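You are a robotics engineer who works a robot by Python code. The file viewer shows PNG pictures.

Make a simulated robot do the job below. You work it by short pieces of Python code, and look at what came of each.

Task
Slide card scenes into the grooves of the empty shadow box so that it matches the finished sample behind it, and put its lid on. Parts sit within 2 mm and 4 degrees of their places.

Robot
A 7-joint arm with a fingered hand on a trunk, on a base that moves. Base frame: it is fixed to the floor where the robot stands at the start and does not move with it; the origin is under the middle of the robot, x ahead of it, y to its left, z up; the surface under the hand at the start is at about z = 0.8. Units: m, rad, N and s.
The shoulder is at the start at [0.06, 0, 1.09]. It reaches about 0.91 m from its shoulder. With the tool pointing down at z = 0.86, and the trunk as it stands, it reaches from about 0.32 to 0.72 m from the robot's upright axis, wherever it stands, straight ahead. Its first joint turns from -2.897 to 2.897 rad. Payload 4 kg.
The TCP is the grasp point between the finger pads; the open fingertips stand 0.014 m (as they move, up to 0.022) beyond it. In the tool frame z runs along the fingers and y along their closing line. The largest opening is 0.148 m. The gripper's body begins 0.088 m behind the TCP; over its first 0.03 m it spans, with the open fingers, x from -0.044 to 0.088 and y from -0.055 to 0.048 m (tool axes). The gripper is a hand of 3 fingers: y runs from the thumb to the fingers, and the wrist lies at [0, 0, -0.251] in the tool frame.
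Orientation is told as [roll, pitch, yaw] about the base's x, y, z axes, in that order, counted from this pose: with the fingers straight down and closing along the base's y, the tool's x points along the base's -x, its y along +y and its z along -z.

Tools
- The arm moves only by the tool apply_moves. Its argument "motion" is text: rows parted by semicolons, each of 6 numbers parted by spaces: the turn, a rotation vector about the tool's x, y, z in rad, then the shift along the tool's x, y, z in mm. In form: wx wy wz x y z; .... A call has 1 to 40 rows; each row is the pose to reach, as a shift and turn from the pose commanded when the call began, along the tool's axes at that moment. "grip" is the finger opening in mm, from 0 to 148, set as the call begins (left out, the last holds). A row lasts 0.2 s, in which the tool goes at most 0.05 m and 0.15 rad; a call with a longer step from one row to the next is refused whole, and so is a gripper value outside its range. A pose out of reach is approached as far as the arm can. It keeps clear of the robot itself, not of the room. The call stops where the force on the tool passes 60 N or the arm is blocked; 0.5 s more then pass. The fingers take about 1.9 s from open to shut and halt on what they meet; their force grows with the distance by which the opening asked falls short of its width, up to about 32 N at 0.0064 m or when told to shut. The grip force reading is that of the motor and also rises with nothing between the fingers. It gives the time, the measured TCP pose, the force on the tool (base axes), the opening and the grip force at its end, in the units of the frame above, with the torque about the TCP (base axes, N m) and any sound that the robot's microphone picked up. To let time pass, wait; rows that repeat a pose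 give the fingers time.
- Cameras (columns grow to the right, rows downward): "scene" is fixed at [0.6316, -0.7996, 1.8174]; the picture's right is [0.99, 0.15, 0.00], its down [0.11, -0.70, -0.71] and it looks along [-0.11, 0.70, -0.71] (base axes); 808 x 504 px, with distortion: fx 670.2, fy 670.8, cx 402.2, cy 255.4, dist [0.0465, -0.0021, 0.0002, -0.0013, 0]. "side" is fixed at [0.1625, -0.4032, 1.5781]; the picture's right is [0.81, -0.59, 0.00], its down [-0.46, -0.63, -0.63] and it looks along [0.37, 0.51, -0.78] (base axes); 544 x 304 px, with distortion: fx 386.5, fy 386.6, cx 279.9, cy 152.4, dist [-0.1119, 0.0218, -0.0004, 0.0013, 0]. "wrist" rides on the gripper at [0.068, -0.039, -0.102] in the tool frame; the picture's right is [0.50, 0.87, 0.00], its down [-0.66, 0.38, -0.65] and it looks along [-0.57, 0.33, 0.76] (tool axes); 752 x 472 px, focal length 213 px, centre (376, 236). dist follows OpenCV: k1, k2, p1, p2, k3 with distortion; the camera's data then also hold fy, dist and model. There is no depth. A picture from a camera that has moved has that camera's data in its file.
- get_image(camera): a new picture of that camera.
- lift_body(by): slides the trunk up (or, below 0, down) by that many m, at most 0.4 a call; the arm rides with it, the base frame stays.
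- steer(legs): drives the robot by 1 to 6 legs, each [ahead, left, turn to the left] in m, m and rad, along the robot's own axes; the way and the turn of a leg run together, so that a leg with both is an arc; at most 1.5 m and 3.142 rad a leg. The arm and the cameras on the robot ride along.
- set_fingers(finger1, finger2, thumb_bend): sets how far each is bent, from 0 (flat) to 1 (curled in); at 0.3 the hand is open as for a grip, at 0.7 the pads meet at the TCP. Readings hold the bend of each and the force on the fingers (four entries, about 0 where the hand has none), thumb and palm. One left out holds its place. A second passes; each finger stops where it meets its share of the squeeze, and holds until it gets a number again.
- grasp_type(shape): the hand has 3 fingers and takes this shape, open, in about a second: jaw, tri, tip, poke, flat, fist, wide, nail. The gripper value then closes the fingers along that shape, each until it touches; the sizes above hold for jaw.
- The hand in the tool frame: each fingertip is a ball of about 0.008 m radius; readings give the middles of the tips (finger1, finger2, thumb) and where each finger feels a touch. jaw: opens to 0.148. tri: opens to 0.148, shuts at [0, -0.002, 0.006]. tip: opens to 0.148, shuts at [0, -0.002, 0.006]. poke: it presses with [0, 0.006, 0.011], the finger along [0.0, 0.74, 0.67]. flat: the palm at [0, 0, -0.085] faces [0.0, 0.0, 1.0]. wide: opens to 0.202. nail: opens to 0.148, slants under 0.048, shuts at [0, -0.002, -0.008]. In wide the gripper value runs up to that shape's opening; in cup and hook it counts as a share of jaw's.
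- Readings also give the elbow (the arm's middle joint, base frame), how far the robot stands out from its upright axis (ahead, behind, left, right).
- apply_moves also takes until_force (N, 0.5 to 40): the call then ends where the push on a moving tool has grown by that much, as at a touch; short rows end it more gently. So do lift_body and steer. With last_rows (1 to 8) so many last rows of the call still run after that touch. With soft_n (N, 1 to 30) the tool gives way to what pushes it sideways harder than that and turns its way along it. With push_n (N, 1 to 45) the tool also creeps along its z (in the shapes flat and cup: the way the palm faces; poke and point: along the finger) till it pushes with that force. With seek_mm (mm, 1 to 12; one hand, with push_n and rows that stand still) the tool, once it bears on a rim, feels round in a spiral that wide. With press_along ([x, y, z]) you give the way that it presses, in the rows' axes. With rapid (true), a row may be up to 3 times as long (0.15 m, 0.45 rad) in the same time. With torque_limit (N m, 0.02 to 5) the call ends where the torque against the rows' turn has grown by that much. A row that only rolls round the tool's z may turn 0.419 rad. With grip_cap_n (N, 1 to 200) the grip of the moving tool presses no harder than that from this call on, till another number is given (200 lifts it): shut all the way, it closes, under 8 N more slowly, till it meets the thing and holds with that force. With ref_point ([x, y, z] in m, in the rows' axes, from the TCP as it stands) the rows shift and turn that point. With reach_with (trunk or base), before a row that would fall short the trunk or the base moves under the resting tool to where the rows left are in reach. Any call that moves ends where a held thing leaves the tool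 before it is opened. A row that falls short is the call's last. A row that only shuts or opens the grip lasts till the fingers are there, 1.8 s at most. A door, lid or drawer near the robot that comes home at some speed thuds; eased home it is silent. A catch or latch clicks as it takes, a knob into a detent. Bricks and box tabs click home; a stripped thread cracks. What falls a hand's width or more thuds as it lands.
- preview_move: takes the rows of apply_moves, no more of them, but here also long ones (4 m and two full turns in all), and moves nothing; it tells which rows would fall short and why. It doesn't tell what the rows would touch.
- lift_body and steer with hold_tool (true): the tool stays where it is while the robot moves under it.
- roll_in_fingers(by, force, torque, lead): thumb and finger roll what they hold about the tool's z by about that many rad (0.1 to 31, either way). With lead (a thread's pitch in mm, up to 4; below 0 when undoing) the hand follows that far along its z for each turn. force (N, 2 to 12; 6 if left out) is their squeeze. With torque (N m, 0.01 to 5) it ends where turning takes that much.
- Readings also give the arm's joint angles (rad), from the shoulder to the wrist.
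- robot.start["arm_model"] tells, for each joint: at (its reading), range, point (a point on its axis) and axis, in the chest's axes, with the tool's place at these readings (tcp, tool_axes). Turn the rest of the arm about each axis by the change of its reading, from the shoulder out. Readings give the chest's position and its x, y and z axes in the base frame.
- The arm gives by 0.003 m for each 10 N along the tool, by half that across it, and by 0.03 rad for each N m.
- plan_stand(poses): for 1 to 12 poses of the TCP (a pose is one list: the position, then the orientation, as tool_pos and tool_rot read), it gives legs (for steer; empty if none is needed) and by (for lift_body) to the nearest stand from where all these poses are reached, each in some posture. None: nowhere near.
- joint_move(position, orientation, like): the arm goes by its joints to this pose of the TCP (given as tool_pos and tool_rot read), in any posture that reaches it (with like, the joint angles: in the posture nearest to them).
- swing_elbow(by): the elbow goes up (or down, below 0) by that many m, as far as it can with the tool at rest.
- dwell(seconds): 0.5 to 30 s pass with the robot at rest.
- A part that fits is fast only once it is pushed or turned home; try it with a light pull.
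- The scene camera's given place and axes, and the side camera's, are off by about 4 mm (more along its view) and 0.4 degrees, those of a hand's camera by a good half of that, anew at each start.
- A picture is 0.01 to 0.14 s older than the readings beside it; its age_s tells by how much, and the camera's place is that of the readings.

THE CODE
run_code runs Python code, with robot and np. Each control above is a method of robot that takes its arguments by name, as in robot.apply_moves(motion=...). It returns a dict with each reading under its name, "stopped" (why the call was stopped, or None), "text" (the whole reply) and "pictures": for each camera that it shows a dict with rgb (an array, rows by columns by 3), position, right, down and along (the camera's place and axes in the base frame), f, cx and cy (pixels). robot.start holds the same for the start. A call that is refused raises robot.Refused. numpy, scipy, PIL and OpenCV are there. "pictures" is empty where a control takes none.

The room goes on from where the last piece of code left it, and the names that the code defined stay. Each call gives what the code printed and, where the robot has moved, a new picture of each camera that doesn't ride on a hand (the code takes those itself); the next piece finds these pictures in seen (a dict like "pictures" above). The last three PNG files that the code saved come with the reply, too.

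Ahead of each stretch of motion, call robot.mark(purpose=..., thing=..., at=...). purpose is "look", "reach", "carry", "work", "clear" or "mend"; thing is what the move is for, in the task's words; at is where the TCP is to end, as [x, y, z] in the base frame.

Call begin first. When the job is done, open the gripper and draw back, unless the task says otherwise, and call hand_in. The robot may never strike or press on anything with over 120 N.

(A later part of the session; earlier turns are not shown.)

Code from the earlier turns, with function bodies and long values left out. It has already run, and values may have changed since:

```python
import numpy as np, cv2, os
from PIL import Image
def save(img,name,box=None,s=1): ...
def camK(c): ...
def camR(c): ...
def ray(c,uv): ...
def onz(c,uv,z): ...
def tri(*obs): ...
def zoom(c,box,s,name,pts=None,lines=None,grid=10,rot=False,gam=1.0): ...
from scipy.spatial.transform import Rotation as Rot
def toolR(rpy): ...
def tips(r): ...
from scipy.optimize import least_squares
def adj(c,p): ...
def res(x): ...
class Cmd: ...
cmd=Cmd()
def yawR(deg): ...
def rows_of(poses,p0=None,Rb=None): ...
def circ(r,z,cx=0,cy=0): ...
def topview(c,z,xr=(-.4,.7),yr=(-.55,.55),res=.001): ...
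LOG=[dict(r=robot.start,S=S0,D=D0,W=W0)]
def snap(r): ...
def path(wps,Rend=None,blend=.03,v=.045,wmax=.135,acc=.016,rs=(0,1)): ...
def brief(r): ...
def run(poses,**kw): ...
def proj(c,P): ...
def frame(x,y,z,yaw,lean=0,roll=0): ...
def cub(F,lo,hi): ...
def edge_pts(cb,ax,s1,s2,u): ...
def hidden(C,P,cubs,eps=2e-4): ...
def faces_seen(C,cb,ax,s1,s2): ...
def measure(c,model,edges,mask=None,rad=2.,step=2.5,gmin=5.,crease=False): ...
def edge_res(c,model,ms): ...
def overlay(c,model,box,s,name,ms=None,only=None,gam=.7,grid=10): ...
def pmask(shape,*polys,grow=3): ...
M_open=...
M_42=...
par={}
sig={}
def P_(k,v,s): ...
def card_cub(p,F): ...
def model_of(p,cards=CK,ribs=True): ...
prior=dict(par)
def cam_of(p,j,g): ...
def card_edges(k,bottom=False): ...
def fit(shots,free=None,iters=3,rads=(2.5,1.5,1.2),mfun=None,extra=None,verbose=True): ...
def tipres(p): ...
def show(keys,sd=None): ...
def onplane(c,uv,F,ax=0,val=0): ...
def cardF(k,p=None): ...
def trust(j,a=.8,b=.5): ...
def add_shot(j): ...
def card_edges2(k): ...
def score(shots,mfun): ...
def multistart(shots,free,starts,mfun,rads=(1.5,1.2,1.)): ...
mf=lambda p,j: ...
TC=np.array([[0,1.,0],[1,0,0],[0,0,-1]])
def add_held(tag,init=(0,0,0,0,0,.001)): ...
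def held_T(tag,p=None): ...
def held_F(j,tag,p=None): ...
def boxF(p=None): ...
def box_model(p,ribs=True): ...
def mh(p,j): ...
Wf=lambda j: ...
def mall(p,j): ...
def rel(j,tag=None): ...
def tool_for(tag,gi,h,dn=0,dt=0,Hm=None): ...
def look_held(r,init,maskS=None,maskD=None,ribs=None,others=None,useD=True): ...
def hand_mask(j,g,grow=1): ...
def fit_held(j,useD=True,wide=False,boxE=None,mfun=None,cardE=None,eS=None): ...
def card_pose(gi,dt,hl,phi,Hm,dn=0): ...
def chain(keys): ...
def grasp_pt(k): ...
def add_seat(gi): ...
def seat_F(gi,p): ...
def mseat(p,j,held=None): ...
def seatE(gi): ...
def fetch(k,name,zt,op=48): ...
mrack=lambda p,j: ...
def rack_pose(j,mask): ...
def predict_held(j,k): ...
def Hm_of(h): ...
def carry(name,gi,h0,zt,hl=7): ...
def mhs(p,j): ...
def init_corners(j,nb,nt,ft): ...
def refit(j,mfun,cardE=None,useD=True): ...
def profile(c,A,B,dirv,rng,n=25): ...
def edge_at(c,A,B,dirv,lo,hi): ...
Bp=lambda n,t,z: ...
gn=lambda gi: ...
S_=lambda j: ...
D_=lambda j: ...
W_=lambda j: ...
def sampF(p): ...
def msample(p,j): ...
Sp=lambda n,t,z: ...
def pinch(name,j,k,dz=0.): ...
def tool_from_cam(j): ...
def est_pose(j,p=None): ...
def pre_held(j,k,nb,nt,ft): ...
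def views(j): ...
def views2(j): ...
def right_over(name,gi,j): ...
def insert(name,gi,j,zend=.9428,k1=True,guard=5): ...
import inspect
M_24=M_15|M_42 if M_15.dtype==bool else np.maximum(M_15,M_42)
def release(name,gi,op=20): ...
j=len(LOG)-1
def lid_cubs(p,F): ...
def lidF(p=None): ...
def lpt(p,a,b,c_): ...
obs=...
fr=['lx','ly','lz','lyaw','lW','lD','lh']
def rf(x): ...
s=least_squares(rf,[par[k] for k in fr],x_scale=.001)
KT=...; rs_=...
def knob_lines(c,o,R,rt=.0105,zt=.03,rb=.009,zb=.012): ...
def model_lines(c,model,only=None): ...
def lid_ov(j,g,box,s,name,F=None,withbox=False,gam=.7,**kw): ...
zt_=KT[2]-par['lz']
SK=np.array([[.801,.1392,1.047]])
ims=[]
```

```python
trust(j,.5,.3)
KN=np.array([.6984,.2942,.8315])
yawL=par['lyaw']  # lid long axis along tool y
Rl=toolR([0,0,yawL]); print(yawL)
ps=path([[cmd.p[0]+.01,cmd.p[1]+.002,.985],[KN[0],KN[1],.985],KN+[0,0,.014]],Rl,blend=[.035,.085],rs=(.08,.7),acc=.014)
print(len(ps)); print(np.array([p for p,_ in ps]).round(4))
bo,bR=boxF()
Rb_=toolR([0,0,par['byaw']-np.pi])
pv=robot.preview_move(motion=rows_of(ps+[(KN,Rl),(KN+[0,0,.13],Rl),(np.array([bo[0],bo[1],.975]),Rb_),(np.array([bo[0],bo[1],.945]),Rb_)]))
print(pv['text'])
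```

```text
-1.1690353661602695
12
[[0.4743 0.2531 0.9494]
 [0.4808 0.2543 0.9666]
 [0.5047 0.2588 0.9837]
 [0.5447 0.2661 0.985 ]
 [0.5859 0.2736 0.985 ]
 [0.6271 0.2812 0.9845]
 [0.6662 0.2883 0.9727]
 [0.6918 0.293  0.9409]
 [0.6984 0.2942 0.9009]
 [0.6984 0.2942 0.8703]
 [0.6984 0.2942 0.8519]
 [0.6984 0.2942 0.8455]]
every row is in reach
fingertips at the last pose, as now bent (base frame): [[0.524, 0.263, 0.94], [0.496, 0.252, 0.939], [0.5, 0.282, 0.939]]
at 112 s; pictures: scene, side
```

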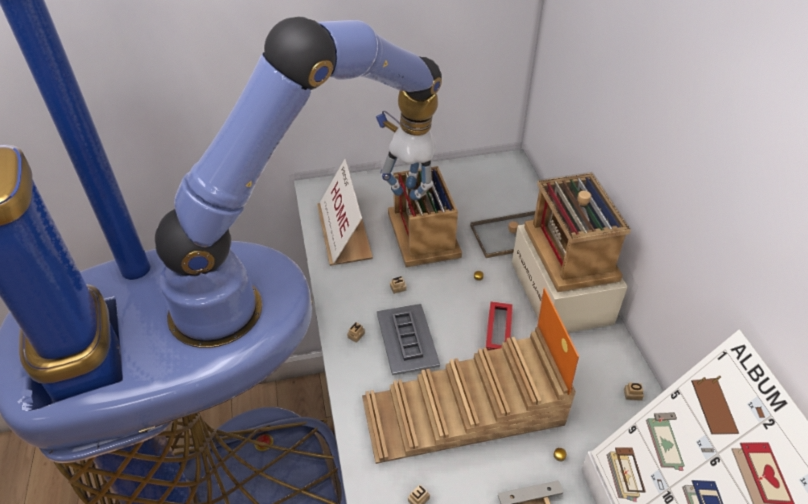

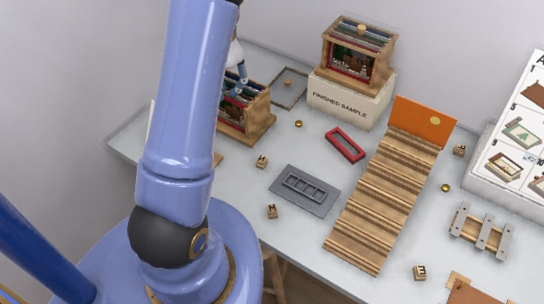

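```python
robot.mark(purpose='reach',thing='lid',at=[float(v) for v in KN])
r=run(ps,grip=46); brief(r)
e=snap(r); j=len(LOG)-1; add_shot(j)
lid_ov(j,'W',(200,0,640,340),3.2,'a.png',zt=zt_)
zoom(e['W'],(320,150,450,270),9,'b.png',gam=.8)
lid_ov(j,'S',(460,170,560,265),11,'c.png',zt=zt_)
```

```text
{'stopped': None, 't': 114.3, 'tool_pos': [0.6968, 0.2959, 0.8432], 'tool_rot': [0.0, -0.002, -1.168], 'ft_force': [-0.8, 1.0, 0.2], 'moment': [0.01, 0.01, -0.01], 'grip_width': 0.0456, 'finger_force': 0.0, 'finger forces': [0.0, 0.0, 0.1, 0.0, 0.1, 0.1], 'fingertips': [[0.0257, 0.015, 0.006], [-0.0271, 0.0149, 0.0059], [-0.0005, -0.031, 0.0059]], 'joint angles': [-0.054, 1.251, 0.33, 0.668, -0.33, 1.258, 0.37]}
cmd [0.6984 0.2942 0.8455] [ 0.     0.    -1.169] err mm [-1.6  1.7 -2.3]
at 114 s; pictures: scene, side, a.png, b.png, c.png
```

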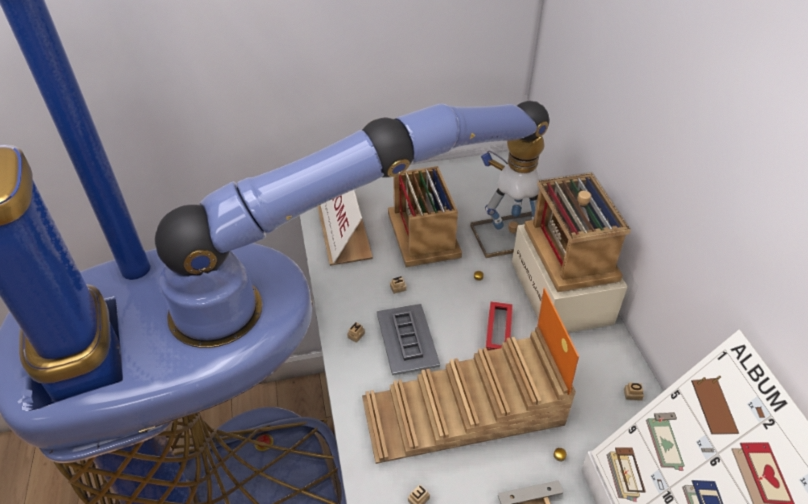

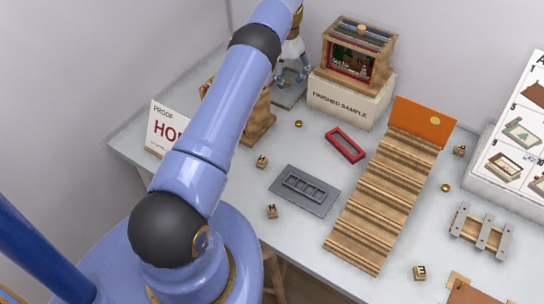

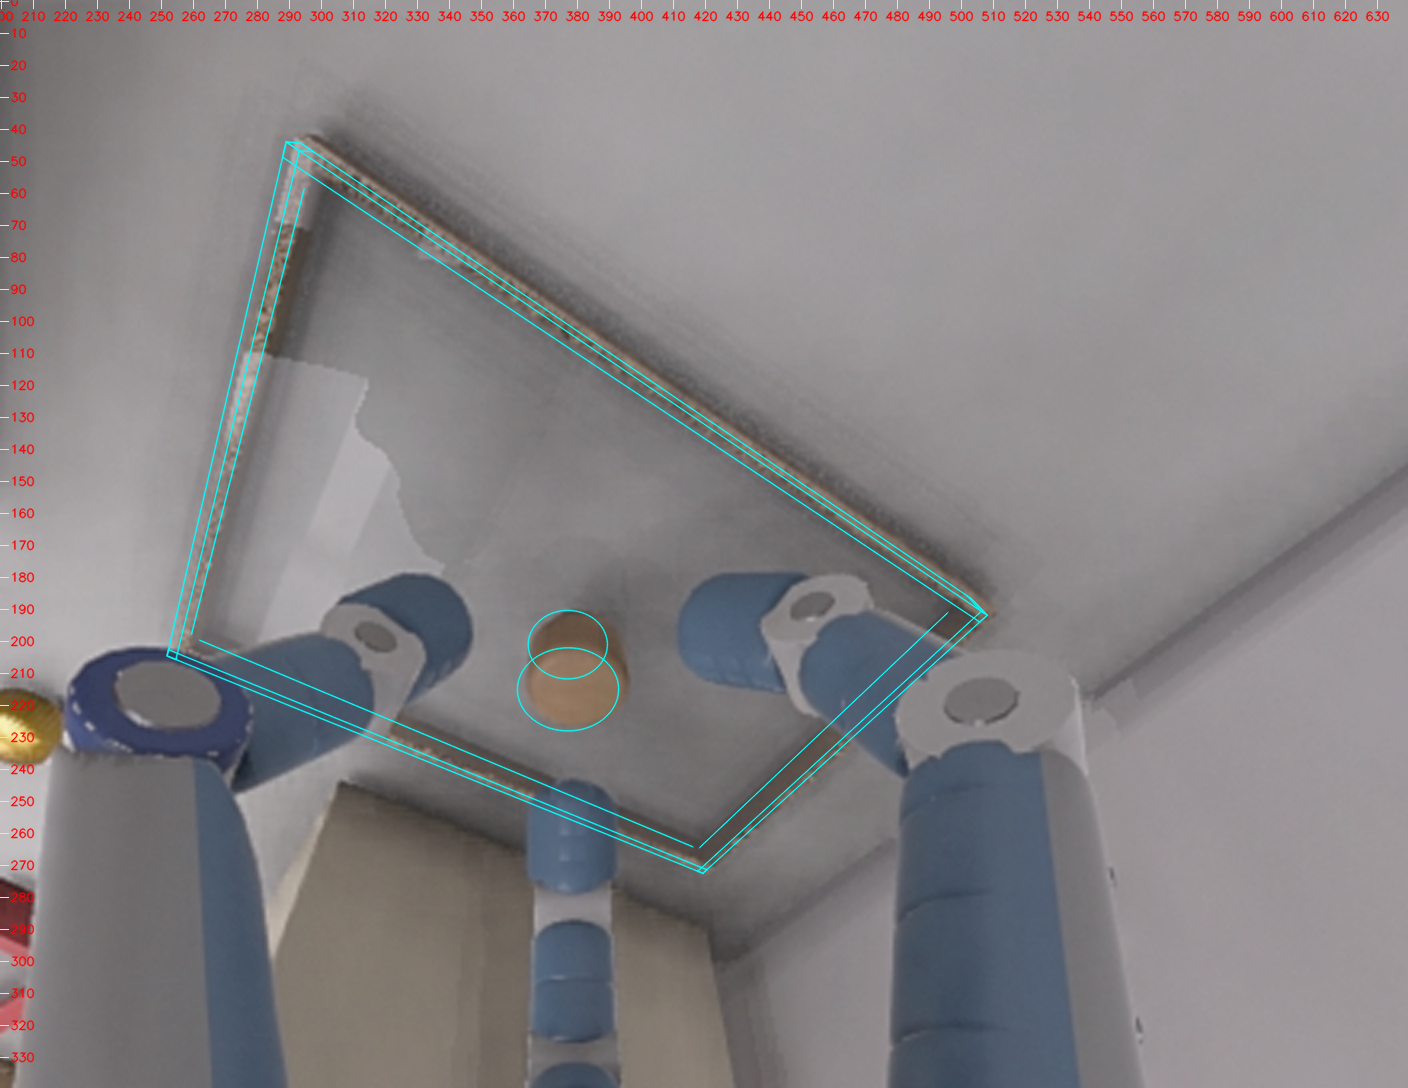

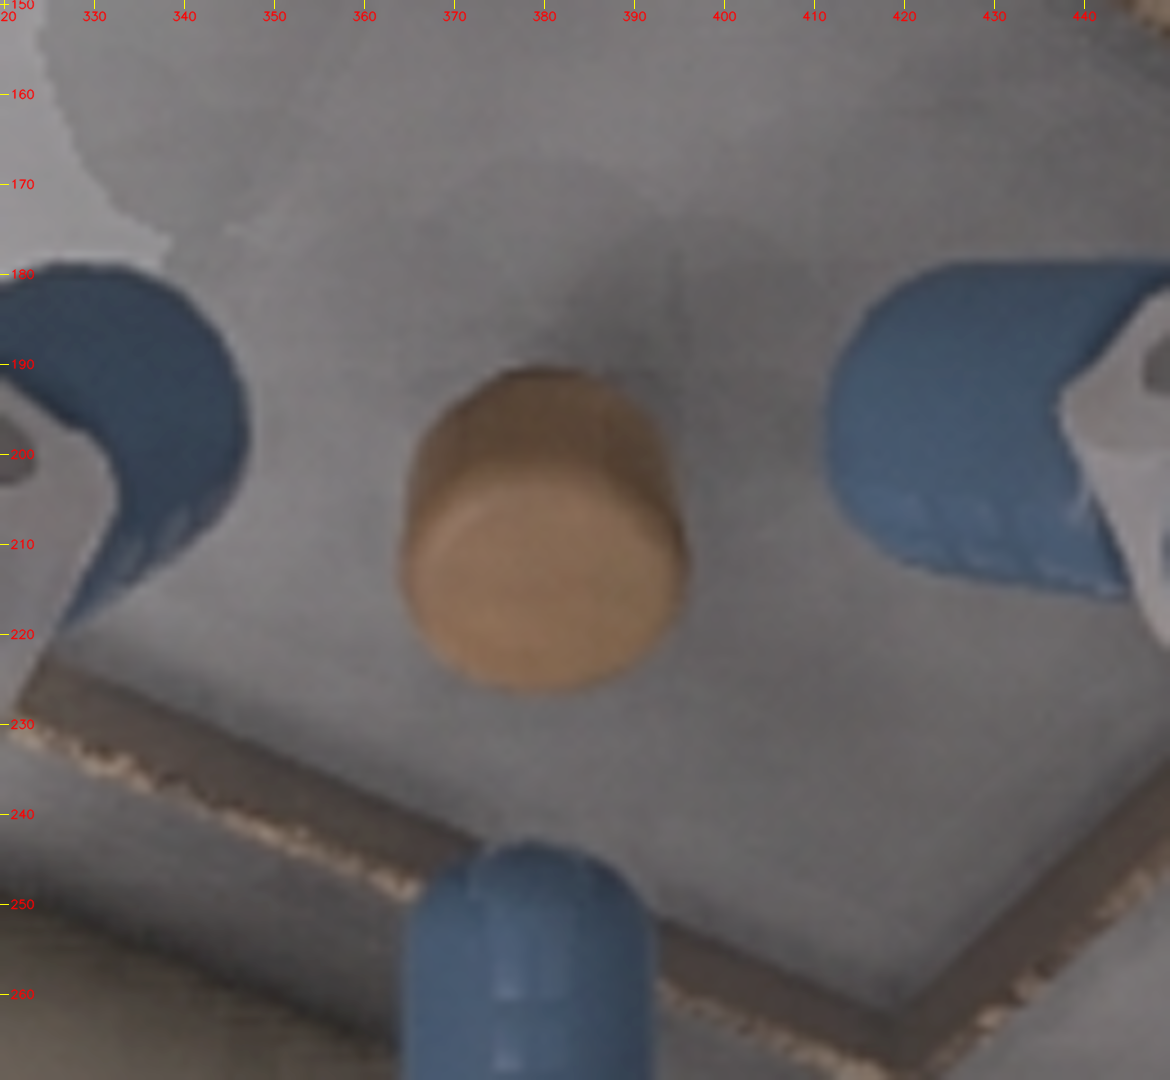

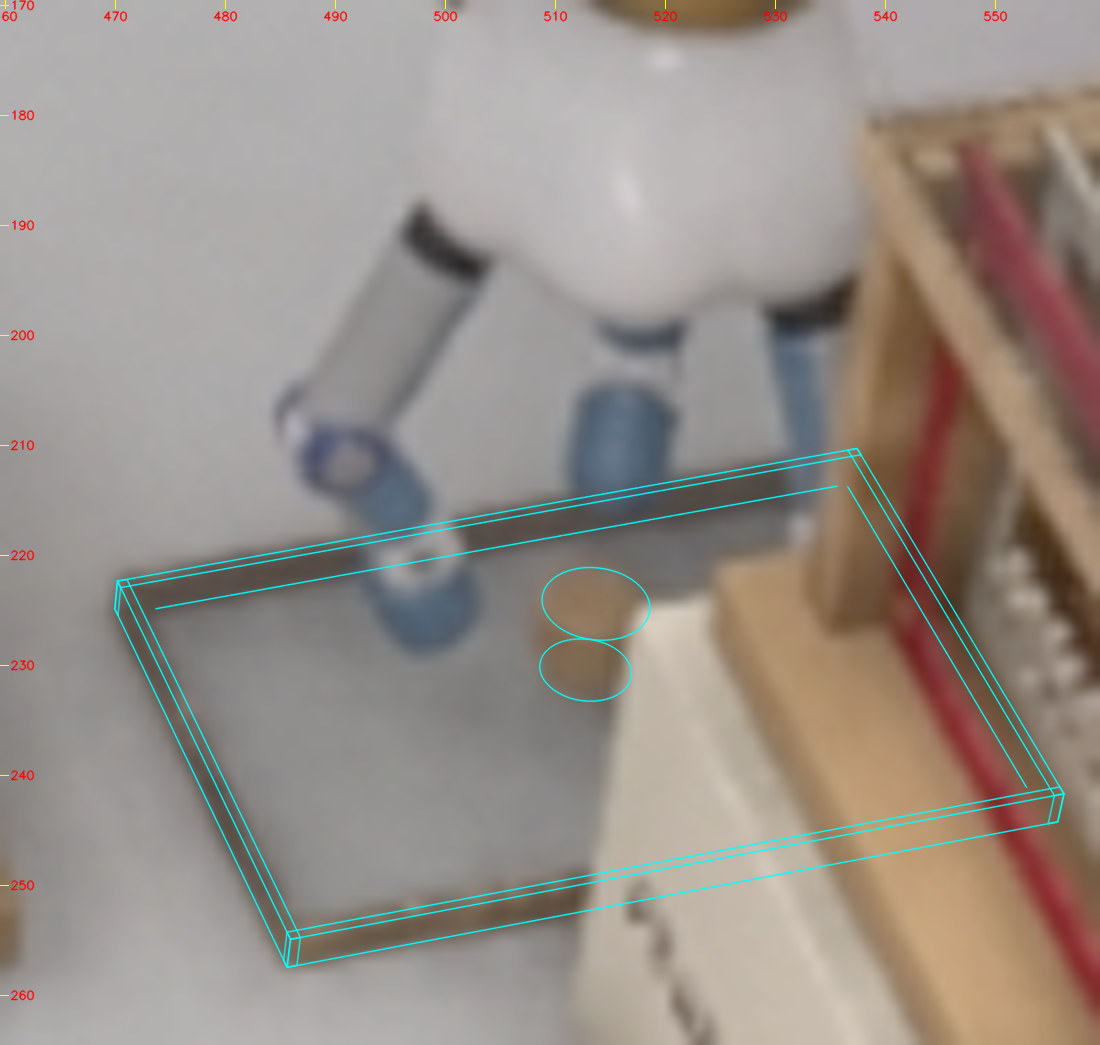

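```python
zoom(e['W'],(270,25,350,105),14,'a.png',gam=.7)
zoom(e['W'],(455,150,535,215),14,'b.png',gam=.7)
zoom(e['W'],(390,220,480,290),13,'c.png',gam=.7)
print(est_pose(j))
```

```text
(array([0.698 , 0.2971, 0.8451]), array([[-0.3921,  0.9199,  0.0007],
       [ 0.9199,  0.3921,  0.0007],
       [ 0.0004,  0.0009, -1.    ]]))
at 114 s; pictures: a.png, b.png, c.png
```

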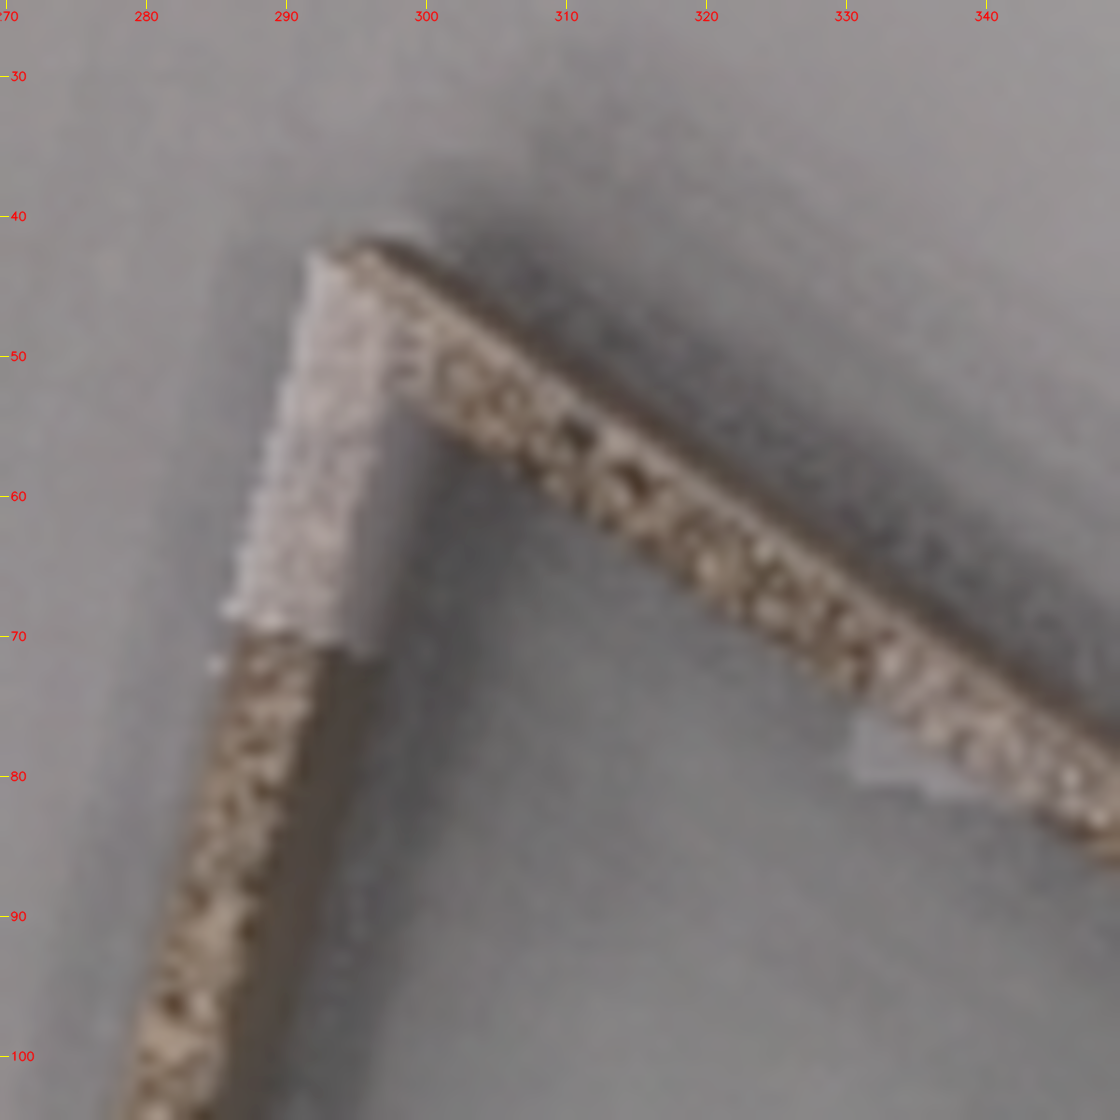

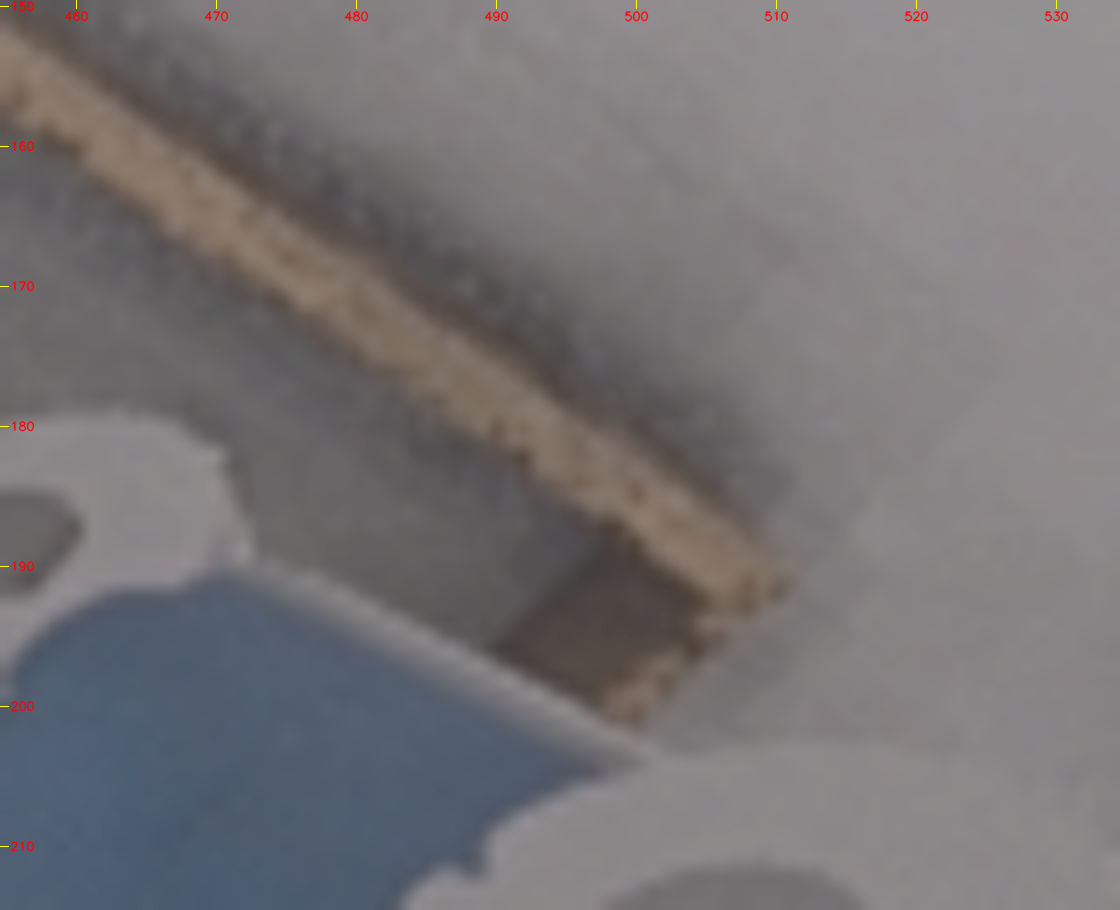

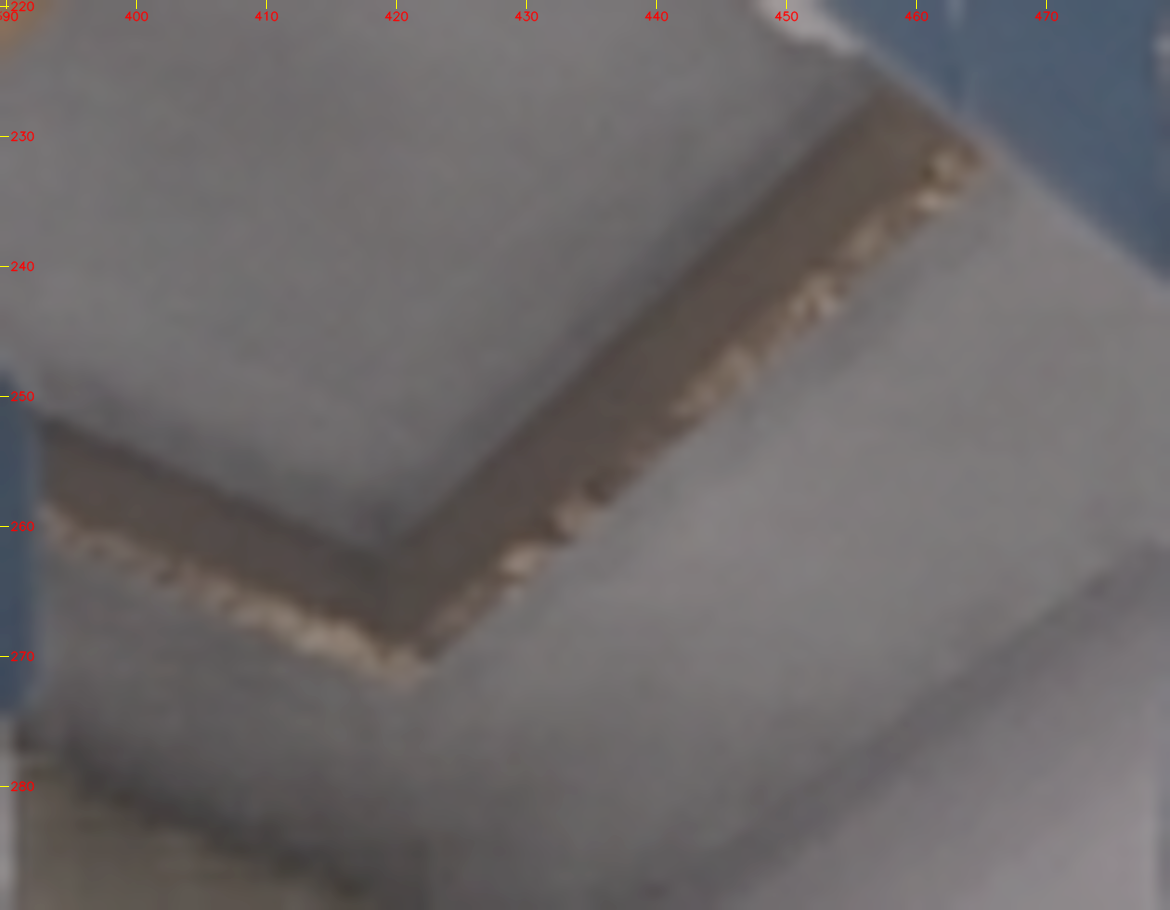

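```python
def lpt2(p,a,b,c_,inner=0,F=None):
    o,R=F or lidF(p); w=p['lw']*inner; return o+R@[a*(p['lD']/2-w),b*(p['lW']/2-w),c_*p['lh']]
obs2=[(j_,g,c_+(0,),u) for j_,g,c_,u in obs]+[(43,'W',(-1,-1,1,0),(292,42)),(43,'W',(-1,-1,0,0),(297.5,41.3)),(43,'W',(-1,1,1,0),(511.3,190.8)),(43,'W',(1,1,1,0),(420.8,272.5)),
   (43,'W',(1,1,0,1),(419.5,262.3)),(43,'W',(1,1,1,1),(420.8,269.5)),(43,'W',(-1,1,1,1),(505,192)),(43,'W',(-1,-1,1,1),(297,51))]
fr=['lx','ly','lz','lyaw','lW','lD','lh','lw']+Wf(43)
def rf(x):
    p=dict(par); p.update(zip(fr,x))
    return np.r_[np.concatenate([(proj(cam_of(p,j_,g),lpt2(p,*c_))[0]-u)/.5 for j_,g,c_,u in obs2]),[(p[k]-prior[k])/sig[k] for k in fr]]
s=least_squares(rf,[par[k] for k in fr],x_scale=.001); par.update(zip(fr,s.x)); show(fr); print(s.fun.round(1), par['lyaw']+np.pi/2)
# edges: long sides are Lf (x=-D) and Lk (x=+D); short sides Ll (y=+W), Lr (y=-W)
LE=[(nm,1,s1,s2,True) for nm in('Lf','Lk') for s1 in(0,1) for s2 in(0,1)]+[(nm,0,s1,s2,True) for nm in('Ll','Lr') for s1 in(0,1) for s2 in(0,1)]
LEs=[(a,b,c_,d,False) for a,b,c_,d,_ in LE]
def mlid(p,j):
    m=box_model(p,False); m.update(lid_cubs(p,lidF(p)))
    m['ped']=cub(frame(p['sx'],p['sy'],.8,p['syaw']),[-.08,-.11,0],[.08,.11,.24]); return m
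shots=[(43,'W',LE,M_42),(42,'S',LEs,None),(42,'D',LEs,None),(0,'W',LEs,M_open),(1,'W',LEs,M_open)]
MS,sd=fit(shots,free=fr,rads=(1.5,1.2,1.),mfun=mlid); show(fr,sd); print(par['lyaw']+np.pi/2)
lid_ov(43,'W',(240,20,530,290),5,'a.png',zt=.030,rt=.011,rb=.011,zb=.019)
```

```text
lx 0.6994; ly 0.2957; lz 0.7996; lyaw -1.1702; lW 0.1593; lD 0.1049; lh 0.0088; lw 0.0027; W43_0 -0.0003; W43_1 0.0001; W43_2 -0.0001; W43_3 -0.0000; W43_4 -0.0013; W43_5 -0.0002
[ 0.7 -0.1 -0.6  0.7 -0.4  0.  -0.1  0.7  0.1  0.3 -1.   0.3  0.6  0.6  0.7  0.8  0.6  0.3  1.3 -0.6  1.   0.4  0.9 -1.6  0.1  1.1 -0.5  0.   0.4 -1.2 -0.6
  1.  -0.5 -0.1  0.7  0.  -1.2  0.9  0.5  0.5 -1.5  0.6  0.1 -0.  -0.7  0.7 -0.2  0.1 -0.  -0.  -1.6 -0.2] 0.4006370917375792
43 W 491 median px 0.07
42 S 76 median px 0.06
42 D 66 median px 0.17
0 W 92 median px 0.17
1 W 122 median px 0.10
lx 0.6980±0.0002; ly 0.2934±0.0003; lz 0.8005±0.0003; lyaw -1.1713±0.0016; lW 0.1583±0.0003; lD 0.1054±0.0002; lh 0.0097±0.0002; lw 0.0028±0.0001; W43_0 -0.0023±0.0016; W43_1 -0.0008±0.0017; W43_2 -0.0017±0.0016; W43_3 -0.0012±0.0002; W43_4 -0.0037±0.0003; W43_5 0.0007±0.0003
0.3995296014042322
at 114 s; pictures: a.png
```

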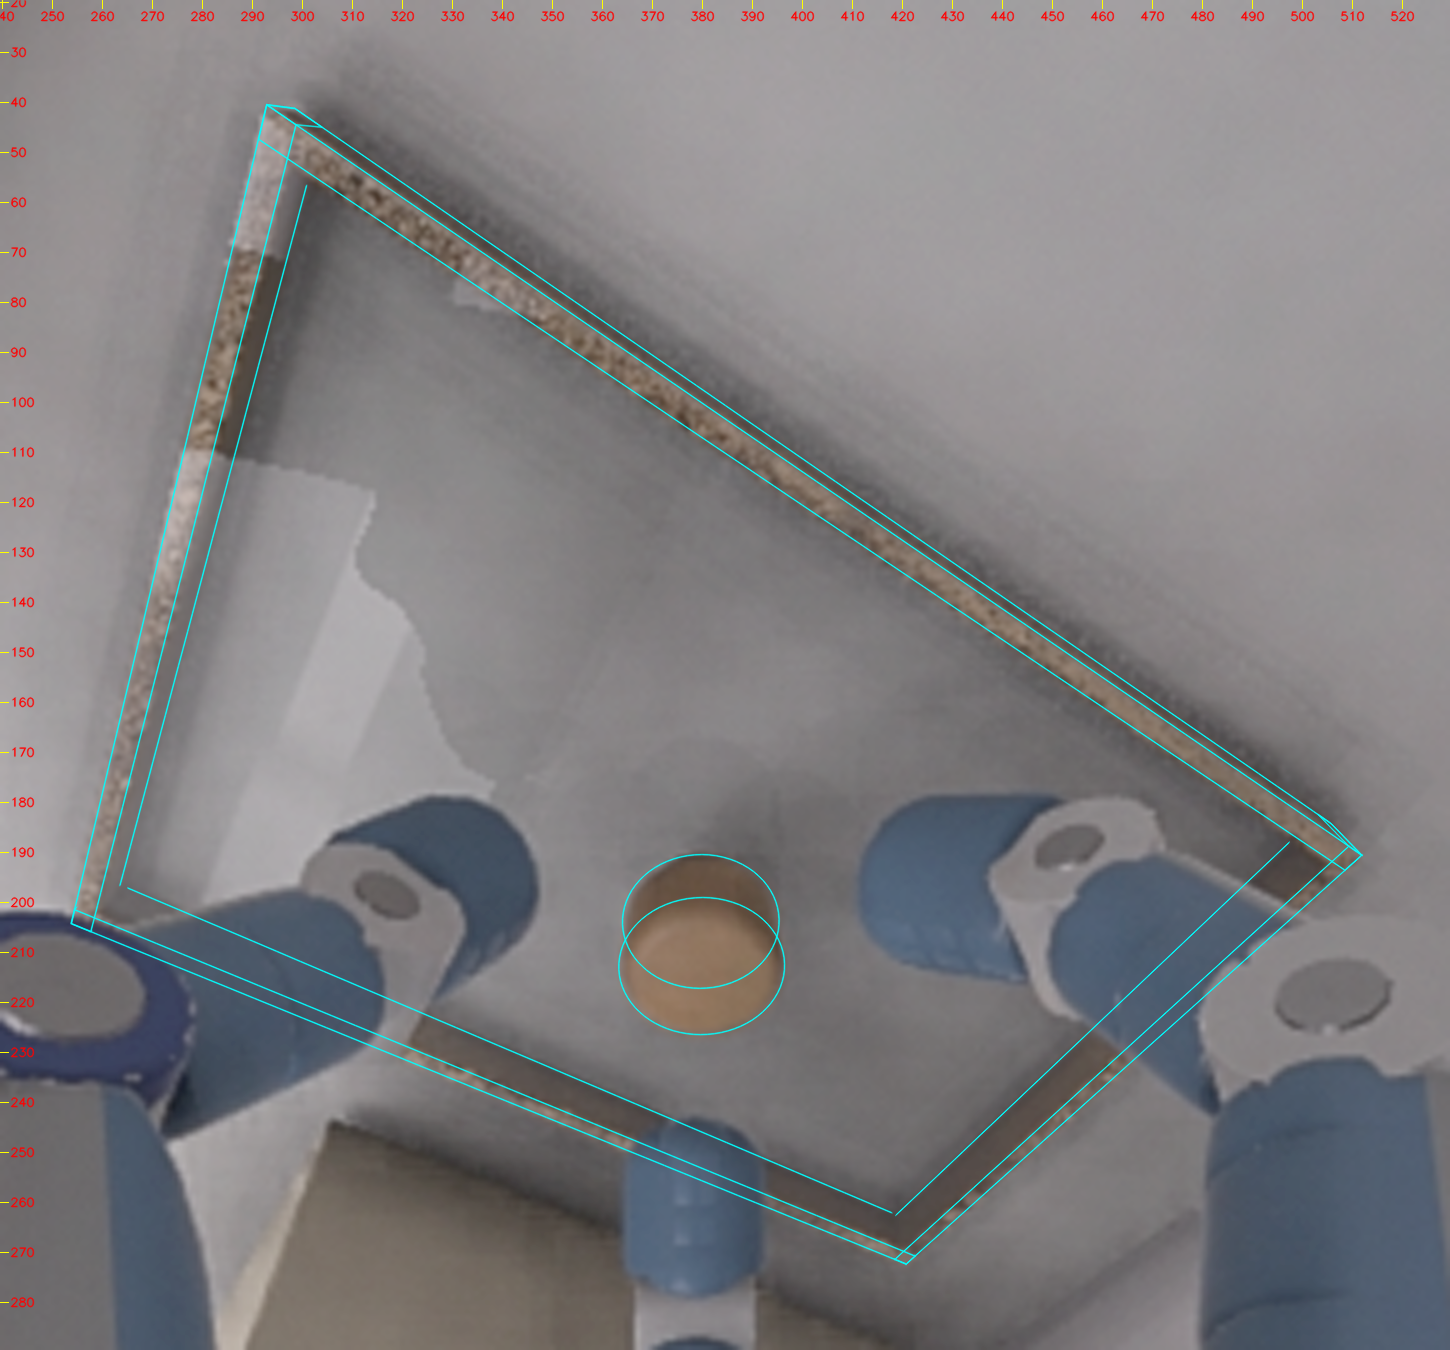

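```python
tp,Rt=est_pose(43); o,R=lidF(); c=cam_of(par,43,'W')
# knob: fit top centre, radius from the outline
pts=[(364.2,211),(396.2,211),(380,226.4),(368,222),(392.2,221.5),(373,225.4),(387,225.2)]
def rfk(x):
    C=o+R@[0,0,x[0]]; out=[]
    for u in pts:
        v=ray(c,u); t=(C[2]-c['position'][2])/v[2]; P=c['position']+t*v; out.append((np.linalg.norm((P-C)[:2])-x[1])*1000)
    return out
s=least_squares(rfk,[.03,.0105],x_scale=.001); print(s.x,np.round(s.fun,2))
KTp=o+R@[0,0,s.x[0]]; print('knob top',KTp,'in tool mm',Rt.T@(KTp-tp)*1000,'tool',tp,'rot',Rot.from_matrix(Rt.T@R@np.diag([-1,1,-1.])).as_rotvec())
print(TC)
```

```text
[0.0304 0.0107] [-0.18  0.25 -0.06 -0.18 -0.07  0.1   0.13]
knob top [0.698  0.2934 0.8309] in tool mm [-0.3924  1.1759 14.9327] tool [0.6968 0.2934 0.8458] rot [0.0007 0.0021 0.0016]
[[ 0.  1.  0.]
 [ 1.  0.  0.]
 [ 0.  0. -1.]]
at 114 s; pictures: none, as the robot has not moved
```

```python
d=Rt@(Rt.T@(KTp-tp)-[0,0,.0015]); tgt=cmd.p+d; print(tgt)
robot.mark(purpose='reach',thing='lid',at=[float(v) for v in tgt])
r=run([(cmd.p+d*f,cmd.R) for f in (.45,.85,1)],grip=34); brief(r)
if abs(r['ft_force'][2])<2.5:
    r=run([(cmd.p,cmd.R)],grip=0,grip_cap_n=20); brief(r); print(r.get('touch'))
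e=snap(r); j=len(LOG)-1; add_shot(j)
lid_ov(j,'W',(220,0,560,320),4,'a.png',zt=.0304,rt=.0107,rb=.0107,zb=.019)
```

```text
[0.6997 0.2943 0.8321]
{'stopped': None, 't': 115.4, 'tool_pos': [0.6992, 0.2955, 0.8312], 'tool_rot': [0.0, -0.002, -1.168], 'ft_force': [0.6, 0.8, 1.2], 'moment': [-0.03, 0.03, 0.01], 'grip_width': 0.0327, 'finger_force': 0.0, 'finger forces': [0.0, 0.0, 0.0, 0.0, 0.0, 0.0], 'fingertips': [[0.0195, 0.011, 0.0046], [-0.0192, 0.011, 0.0047], [-0.0003, -0.0226, 0.0056]], 'joint angles': [-0.054, 1.278, 0.326, 0.656, -0.332, 1.243, 0.365]}
cmd [0.6997 0.2943 0.8321] [ 0.     0.    -1.169] err mm [-0.4556  1.224  -0.869 ]
{'stopped': None, 't': 116.7, 'tool_pos': [0.6995, 0.2956, 0.8311], 'tool_rot': [0.0, -0.002, -1.168], 'ft_force': [0.0, -0.6, 0.1], 'moment': [-0.04, -0.04, 0.02], 'grip_width': 0.0179, 'finger_force': 14.7, 'finger forces': [12.6, 11.9, 0.1, 0.0, 12.3, 0.1], 'fingertips': [[0.0144, 0.0076, 0.0061], [-0.0129, 0.0059, 0.005], [0.0007, -0.0161, 0.0047]], 'joint angles': [-0.054, 1.278, 0.326, 0.654, -0.332, 1.243, 0.365]}
cmd [0.6997 0.2943 0.8321] [ 0.     0.    -1.169] err mm [-0.1556  1.324  -0.969 ]
[[0.0101, 0.0055, 0.0061], [-0.0089, 0.004, 0.0055], [0.0011, -0.011, 0.0059]]
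at 117 s; pictures: scene, side, a.png
```

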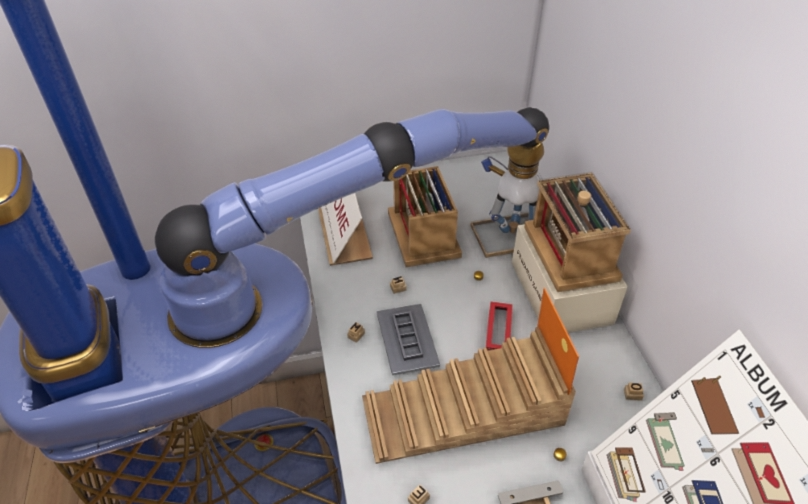

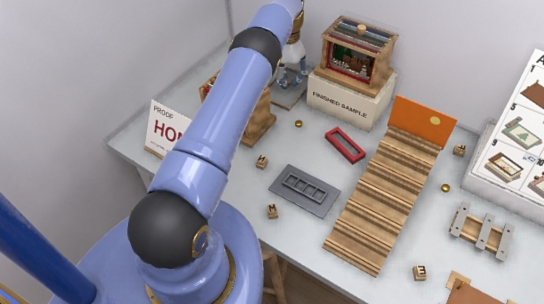

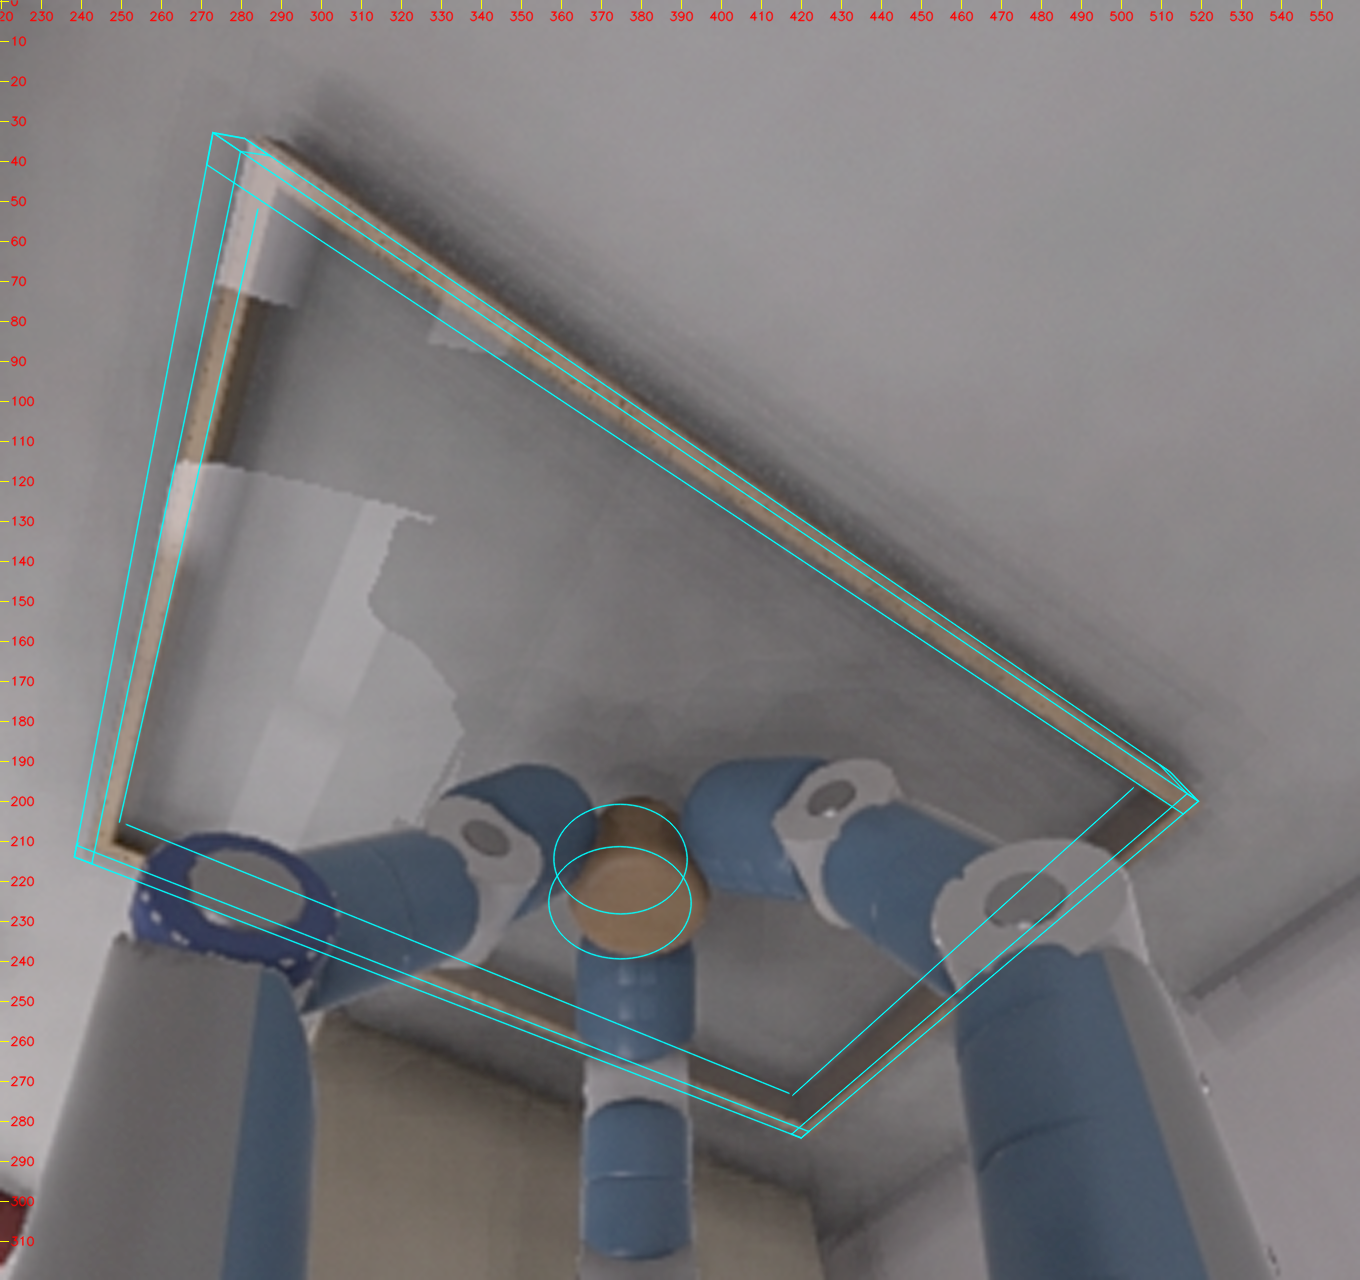

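```python
TL=np.diag([-1,1,-1.])
def add_lid(j,init):
    ks=['Q%d_%d'%(j,i) for i in range(6)]
    for k,v,s_ in zip(ks,init,(.03,.03,.03,.003,.003,.003)): P_(k,v,s_); prior[k]=v
    return ks
def lid_T(j,p=None):
    p=p or par; h=np.array([p['Q%d_%d'%(j,i)] for i in range(6)]); return h[3:],Rot.from_rotvec(h[:3]).as_matrix()@TL
def lid_HF(j,p=None):
    tp,R=est_pose(j,p); o,Rc=lid_T(j,p); return tp+R@o,R@Rc
def mql(p,j): return lid_cubs(p,lid_HF(j,p))
def lid_corners(j,obs):
    ks=['Q%d_%d'%(j,i) for i in range(6)]; c=cam_of(par,j,'W')
    def rf(x):
        p=dict(par); p.update(zip(ks,x)); F=lid_HF(j,p)
        return np.r_[np.concatenate([(proj(c,lpt2(p,*c_,F=F))[0]-u)/.6 for c_,u in obs]),[(p[k]-prior[k])/sig[k] for k in ks]]
    s=least_squares(rf,[par[k] for k in ks],x_scale=.001); par.update(zip(ks,s.x)); print(s.x,s.fun.round(1))
ks=add_lid(j,[0,0,0,0,0,.032])
lid_corners(j,[((-1,-1,1,0),(282,34.5)),((-1,1,1,0),(519.5,199)),((1,1,1,0),(420.5,282.7)),((1,-1,1,0),(243.5,212)),((1,1,0,1),(419,272))])
MS,sd=fit([(j,'W',LE,M_24)],free=ks,rads=(1.5,1.2,1.),mfun=mql); show(ks,sd)
lid_ov(j,'W',(220,0,560,320),4,'a.png',F=lid_HF(j),zt=.0304,rt=.0107,rb=.0107,zb=.019)
F=lid_HF(j); print(F[0],Rot.from_matrix(F[1]).as_euler('ZYX'))
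# obstacles
def corners_of(p,R,T):
    o=p+R@T[0]; Rc=R@T[1]; W,D=par['lW']/2,par['lD']/2
    a=np.linspace(-1,1,21); ring=np.vstack([np.c_[a*D,np.full(21,s_*W)] for s_ in(-1,1)]+[np.c_[np.full(21,s_*D),a*W] for s_ in(-1,1)])
    return np.vstack([o+np.c_[ring,np.full(len(ring),z)]@Rc.T for z in(0,.012)])
def dist_cub(P,cb):
    o,R,lo,hi=cb; q=(P-o)@R; return np.linalg.norm(np.maximum(0,np.maximum(lo-q,q-hi)),axis=1).min()
SF=frame(par['sx'],par['sy'],0,par['syaw'])
c=cam_of(par,43,'W'); print('pedestal foot',(onz(c,(306,243.5),.8005)-SF[0])@SF[1],(onz(c,(421,289),.8005)-SF[0])@SF[1],'wall',(onz(c,(600,172),.8005)-SF[0])@SF[1])
```

```text
[-0.0021 -0.0026  0.0088 -0.     -0.0005  0.0327] [ 0.   0.3 -0.1  0.3  1.  -0.2 -0.7 -0.4  0.  -0.1 -0.1 -0.1  0.3 -0.  -0.2  0.2]
44 W 407 median px 0.12
Q44_0 -0.0066±0.0038; Q44_1 -0.0187±0.0033; Q44_2 0.0086±0.0010; Q44_3 -0.0001±0.0001; Q44_4 -0.0005±0.0001; Q44_5 0.0324±0.0002
[0.6999 0.2946 0.798 ] [-1.1767 -0.021   0.007 ]
pedestal foot [-0.0699  0.0977  0.8005] [0.0682 0.0997 0.8005] wall [0.085  0.2786 0.8005]
at 117 s; pictures: a.png
```

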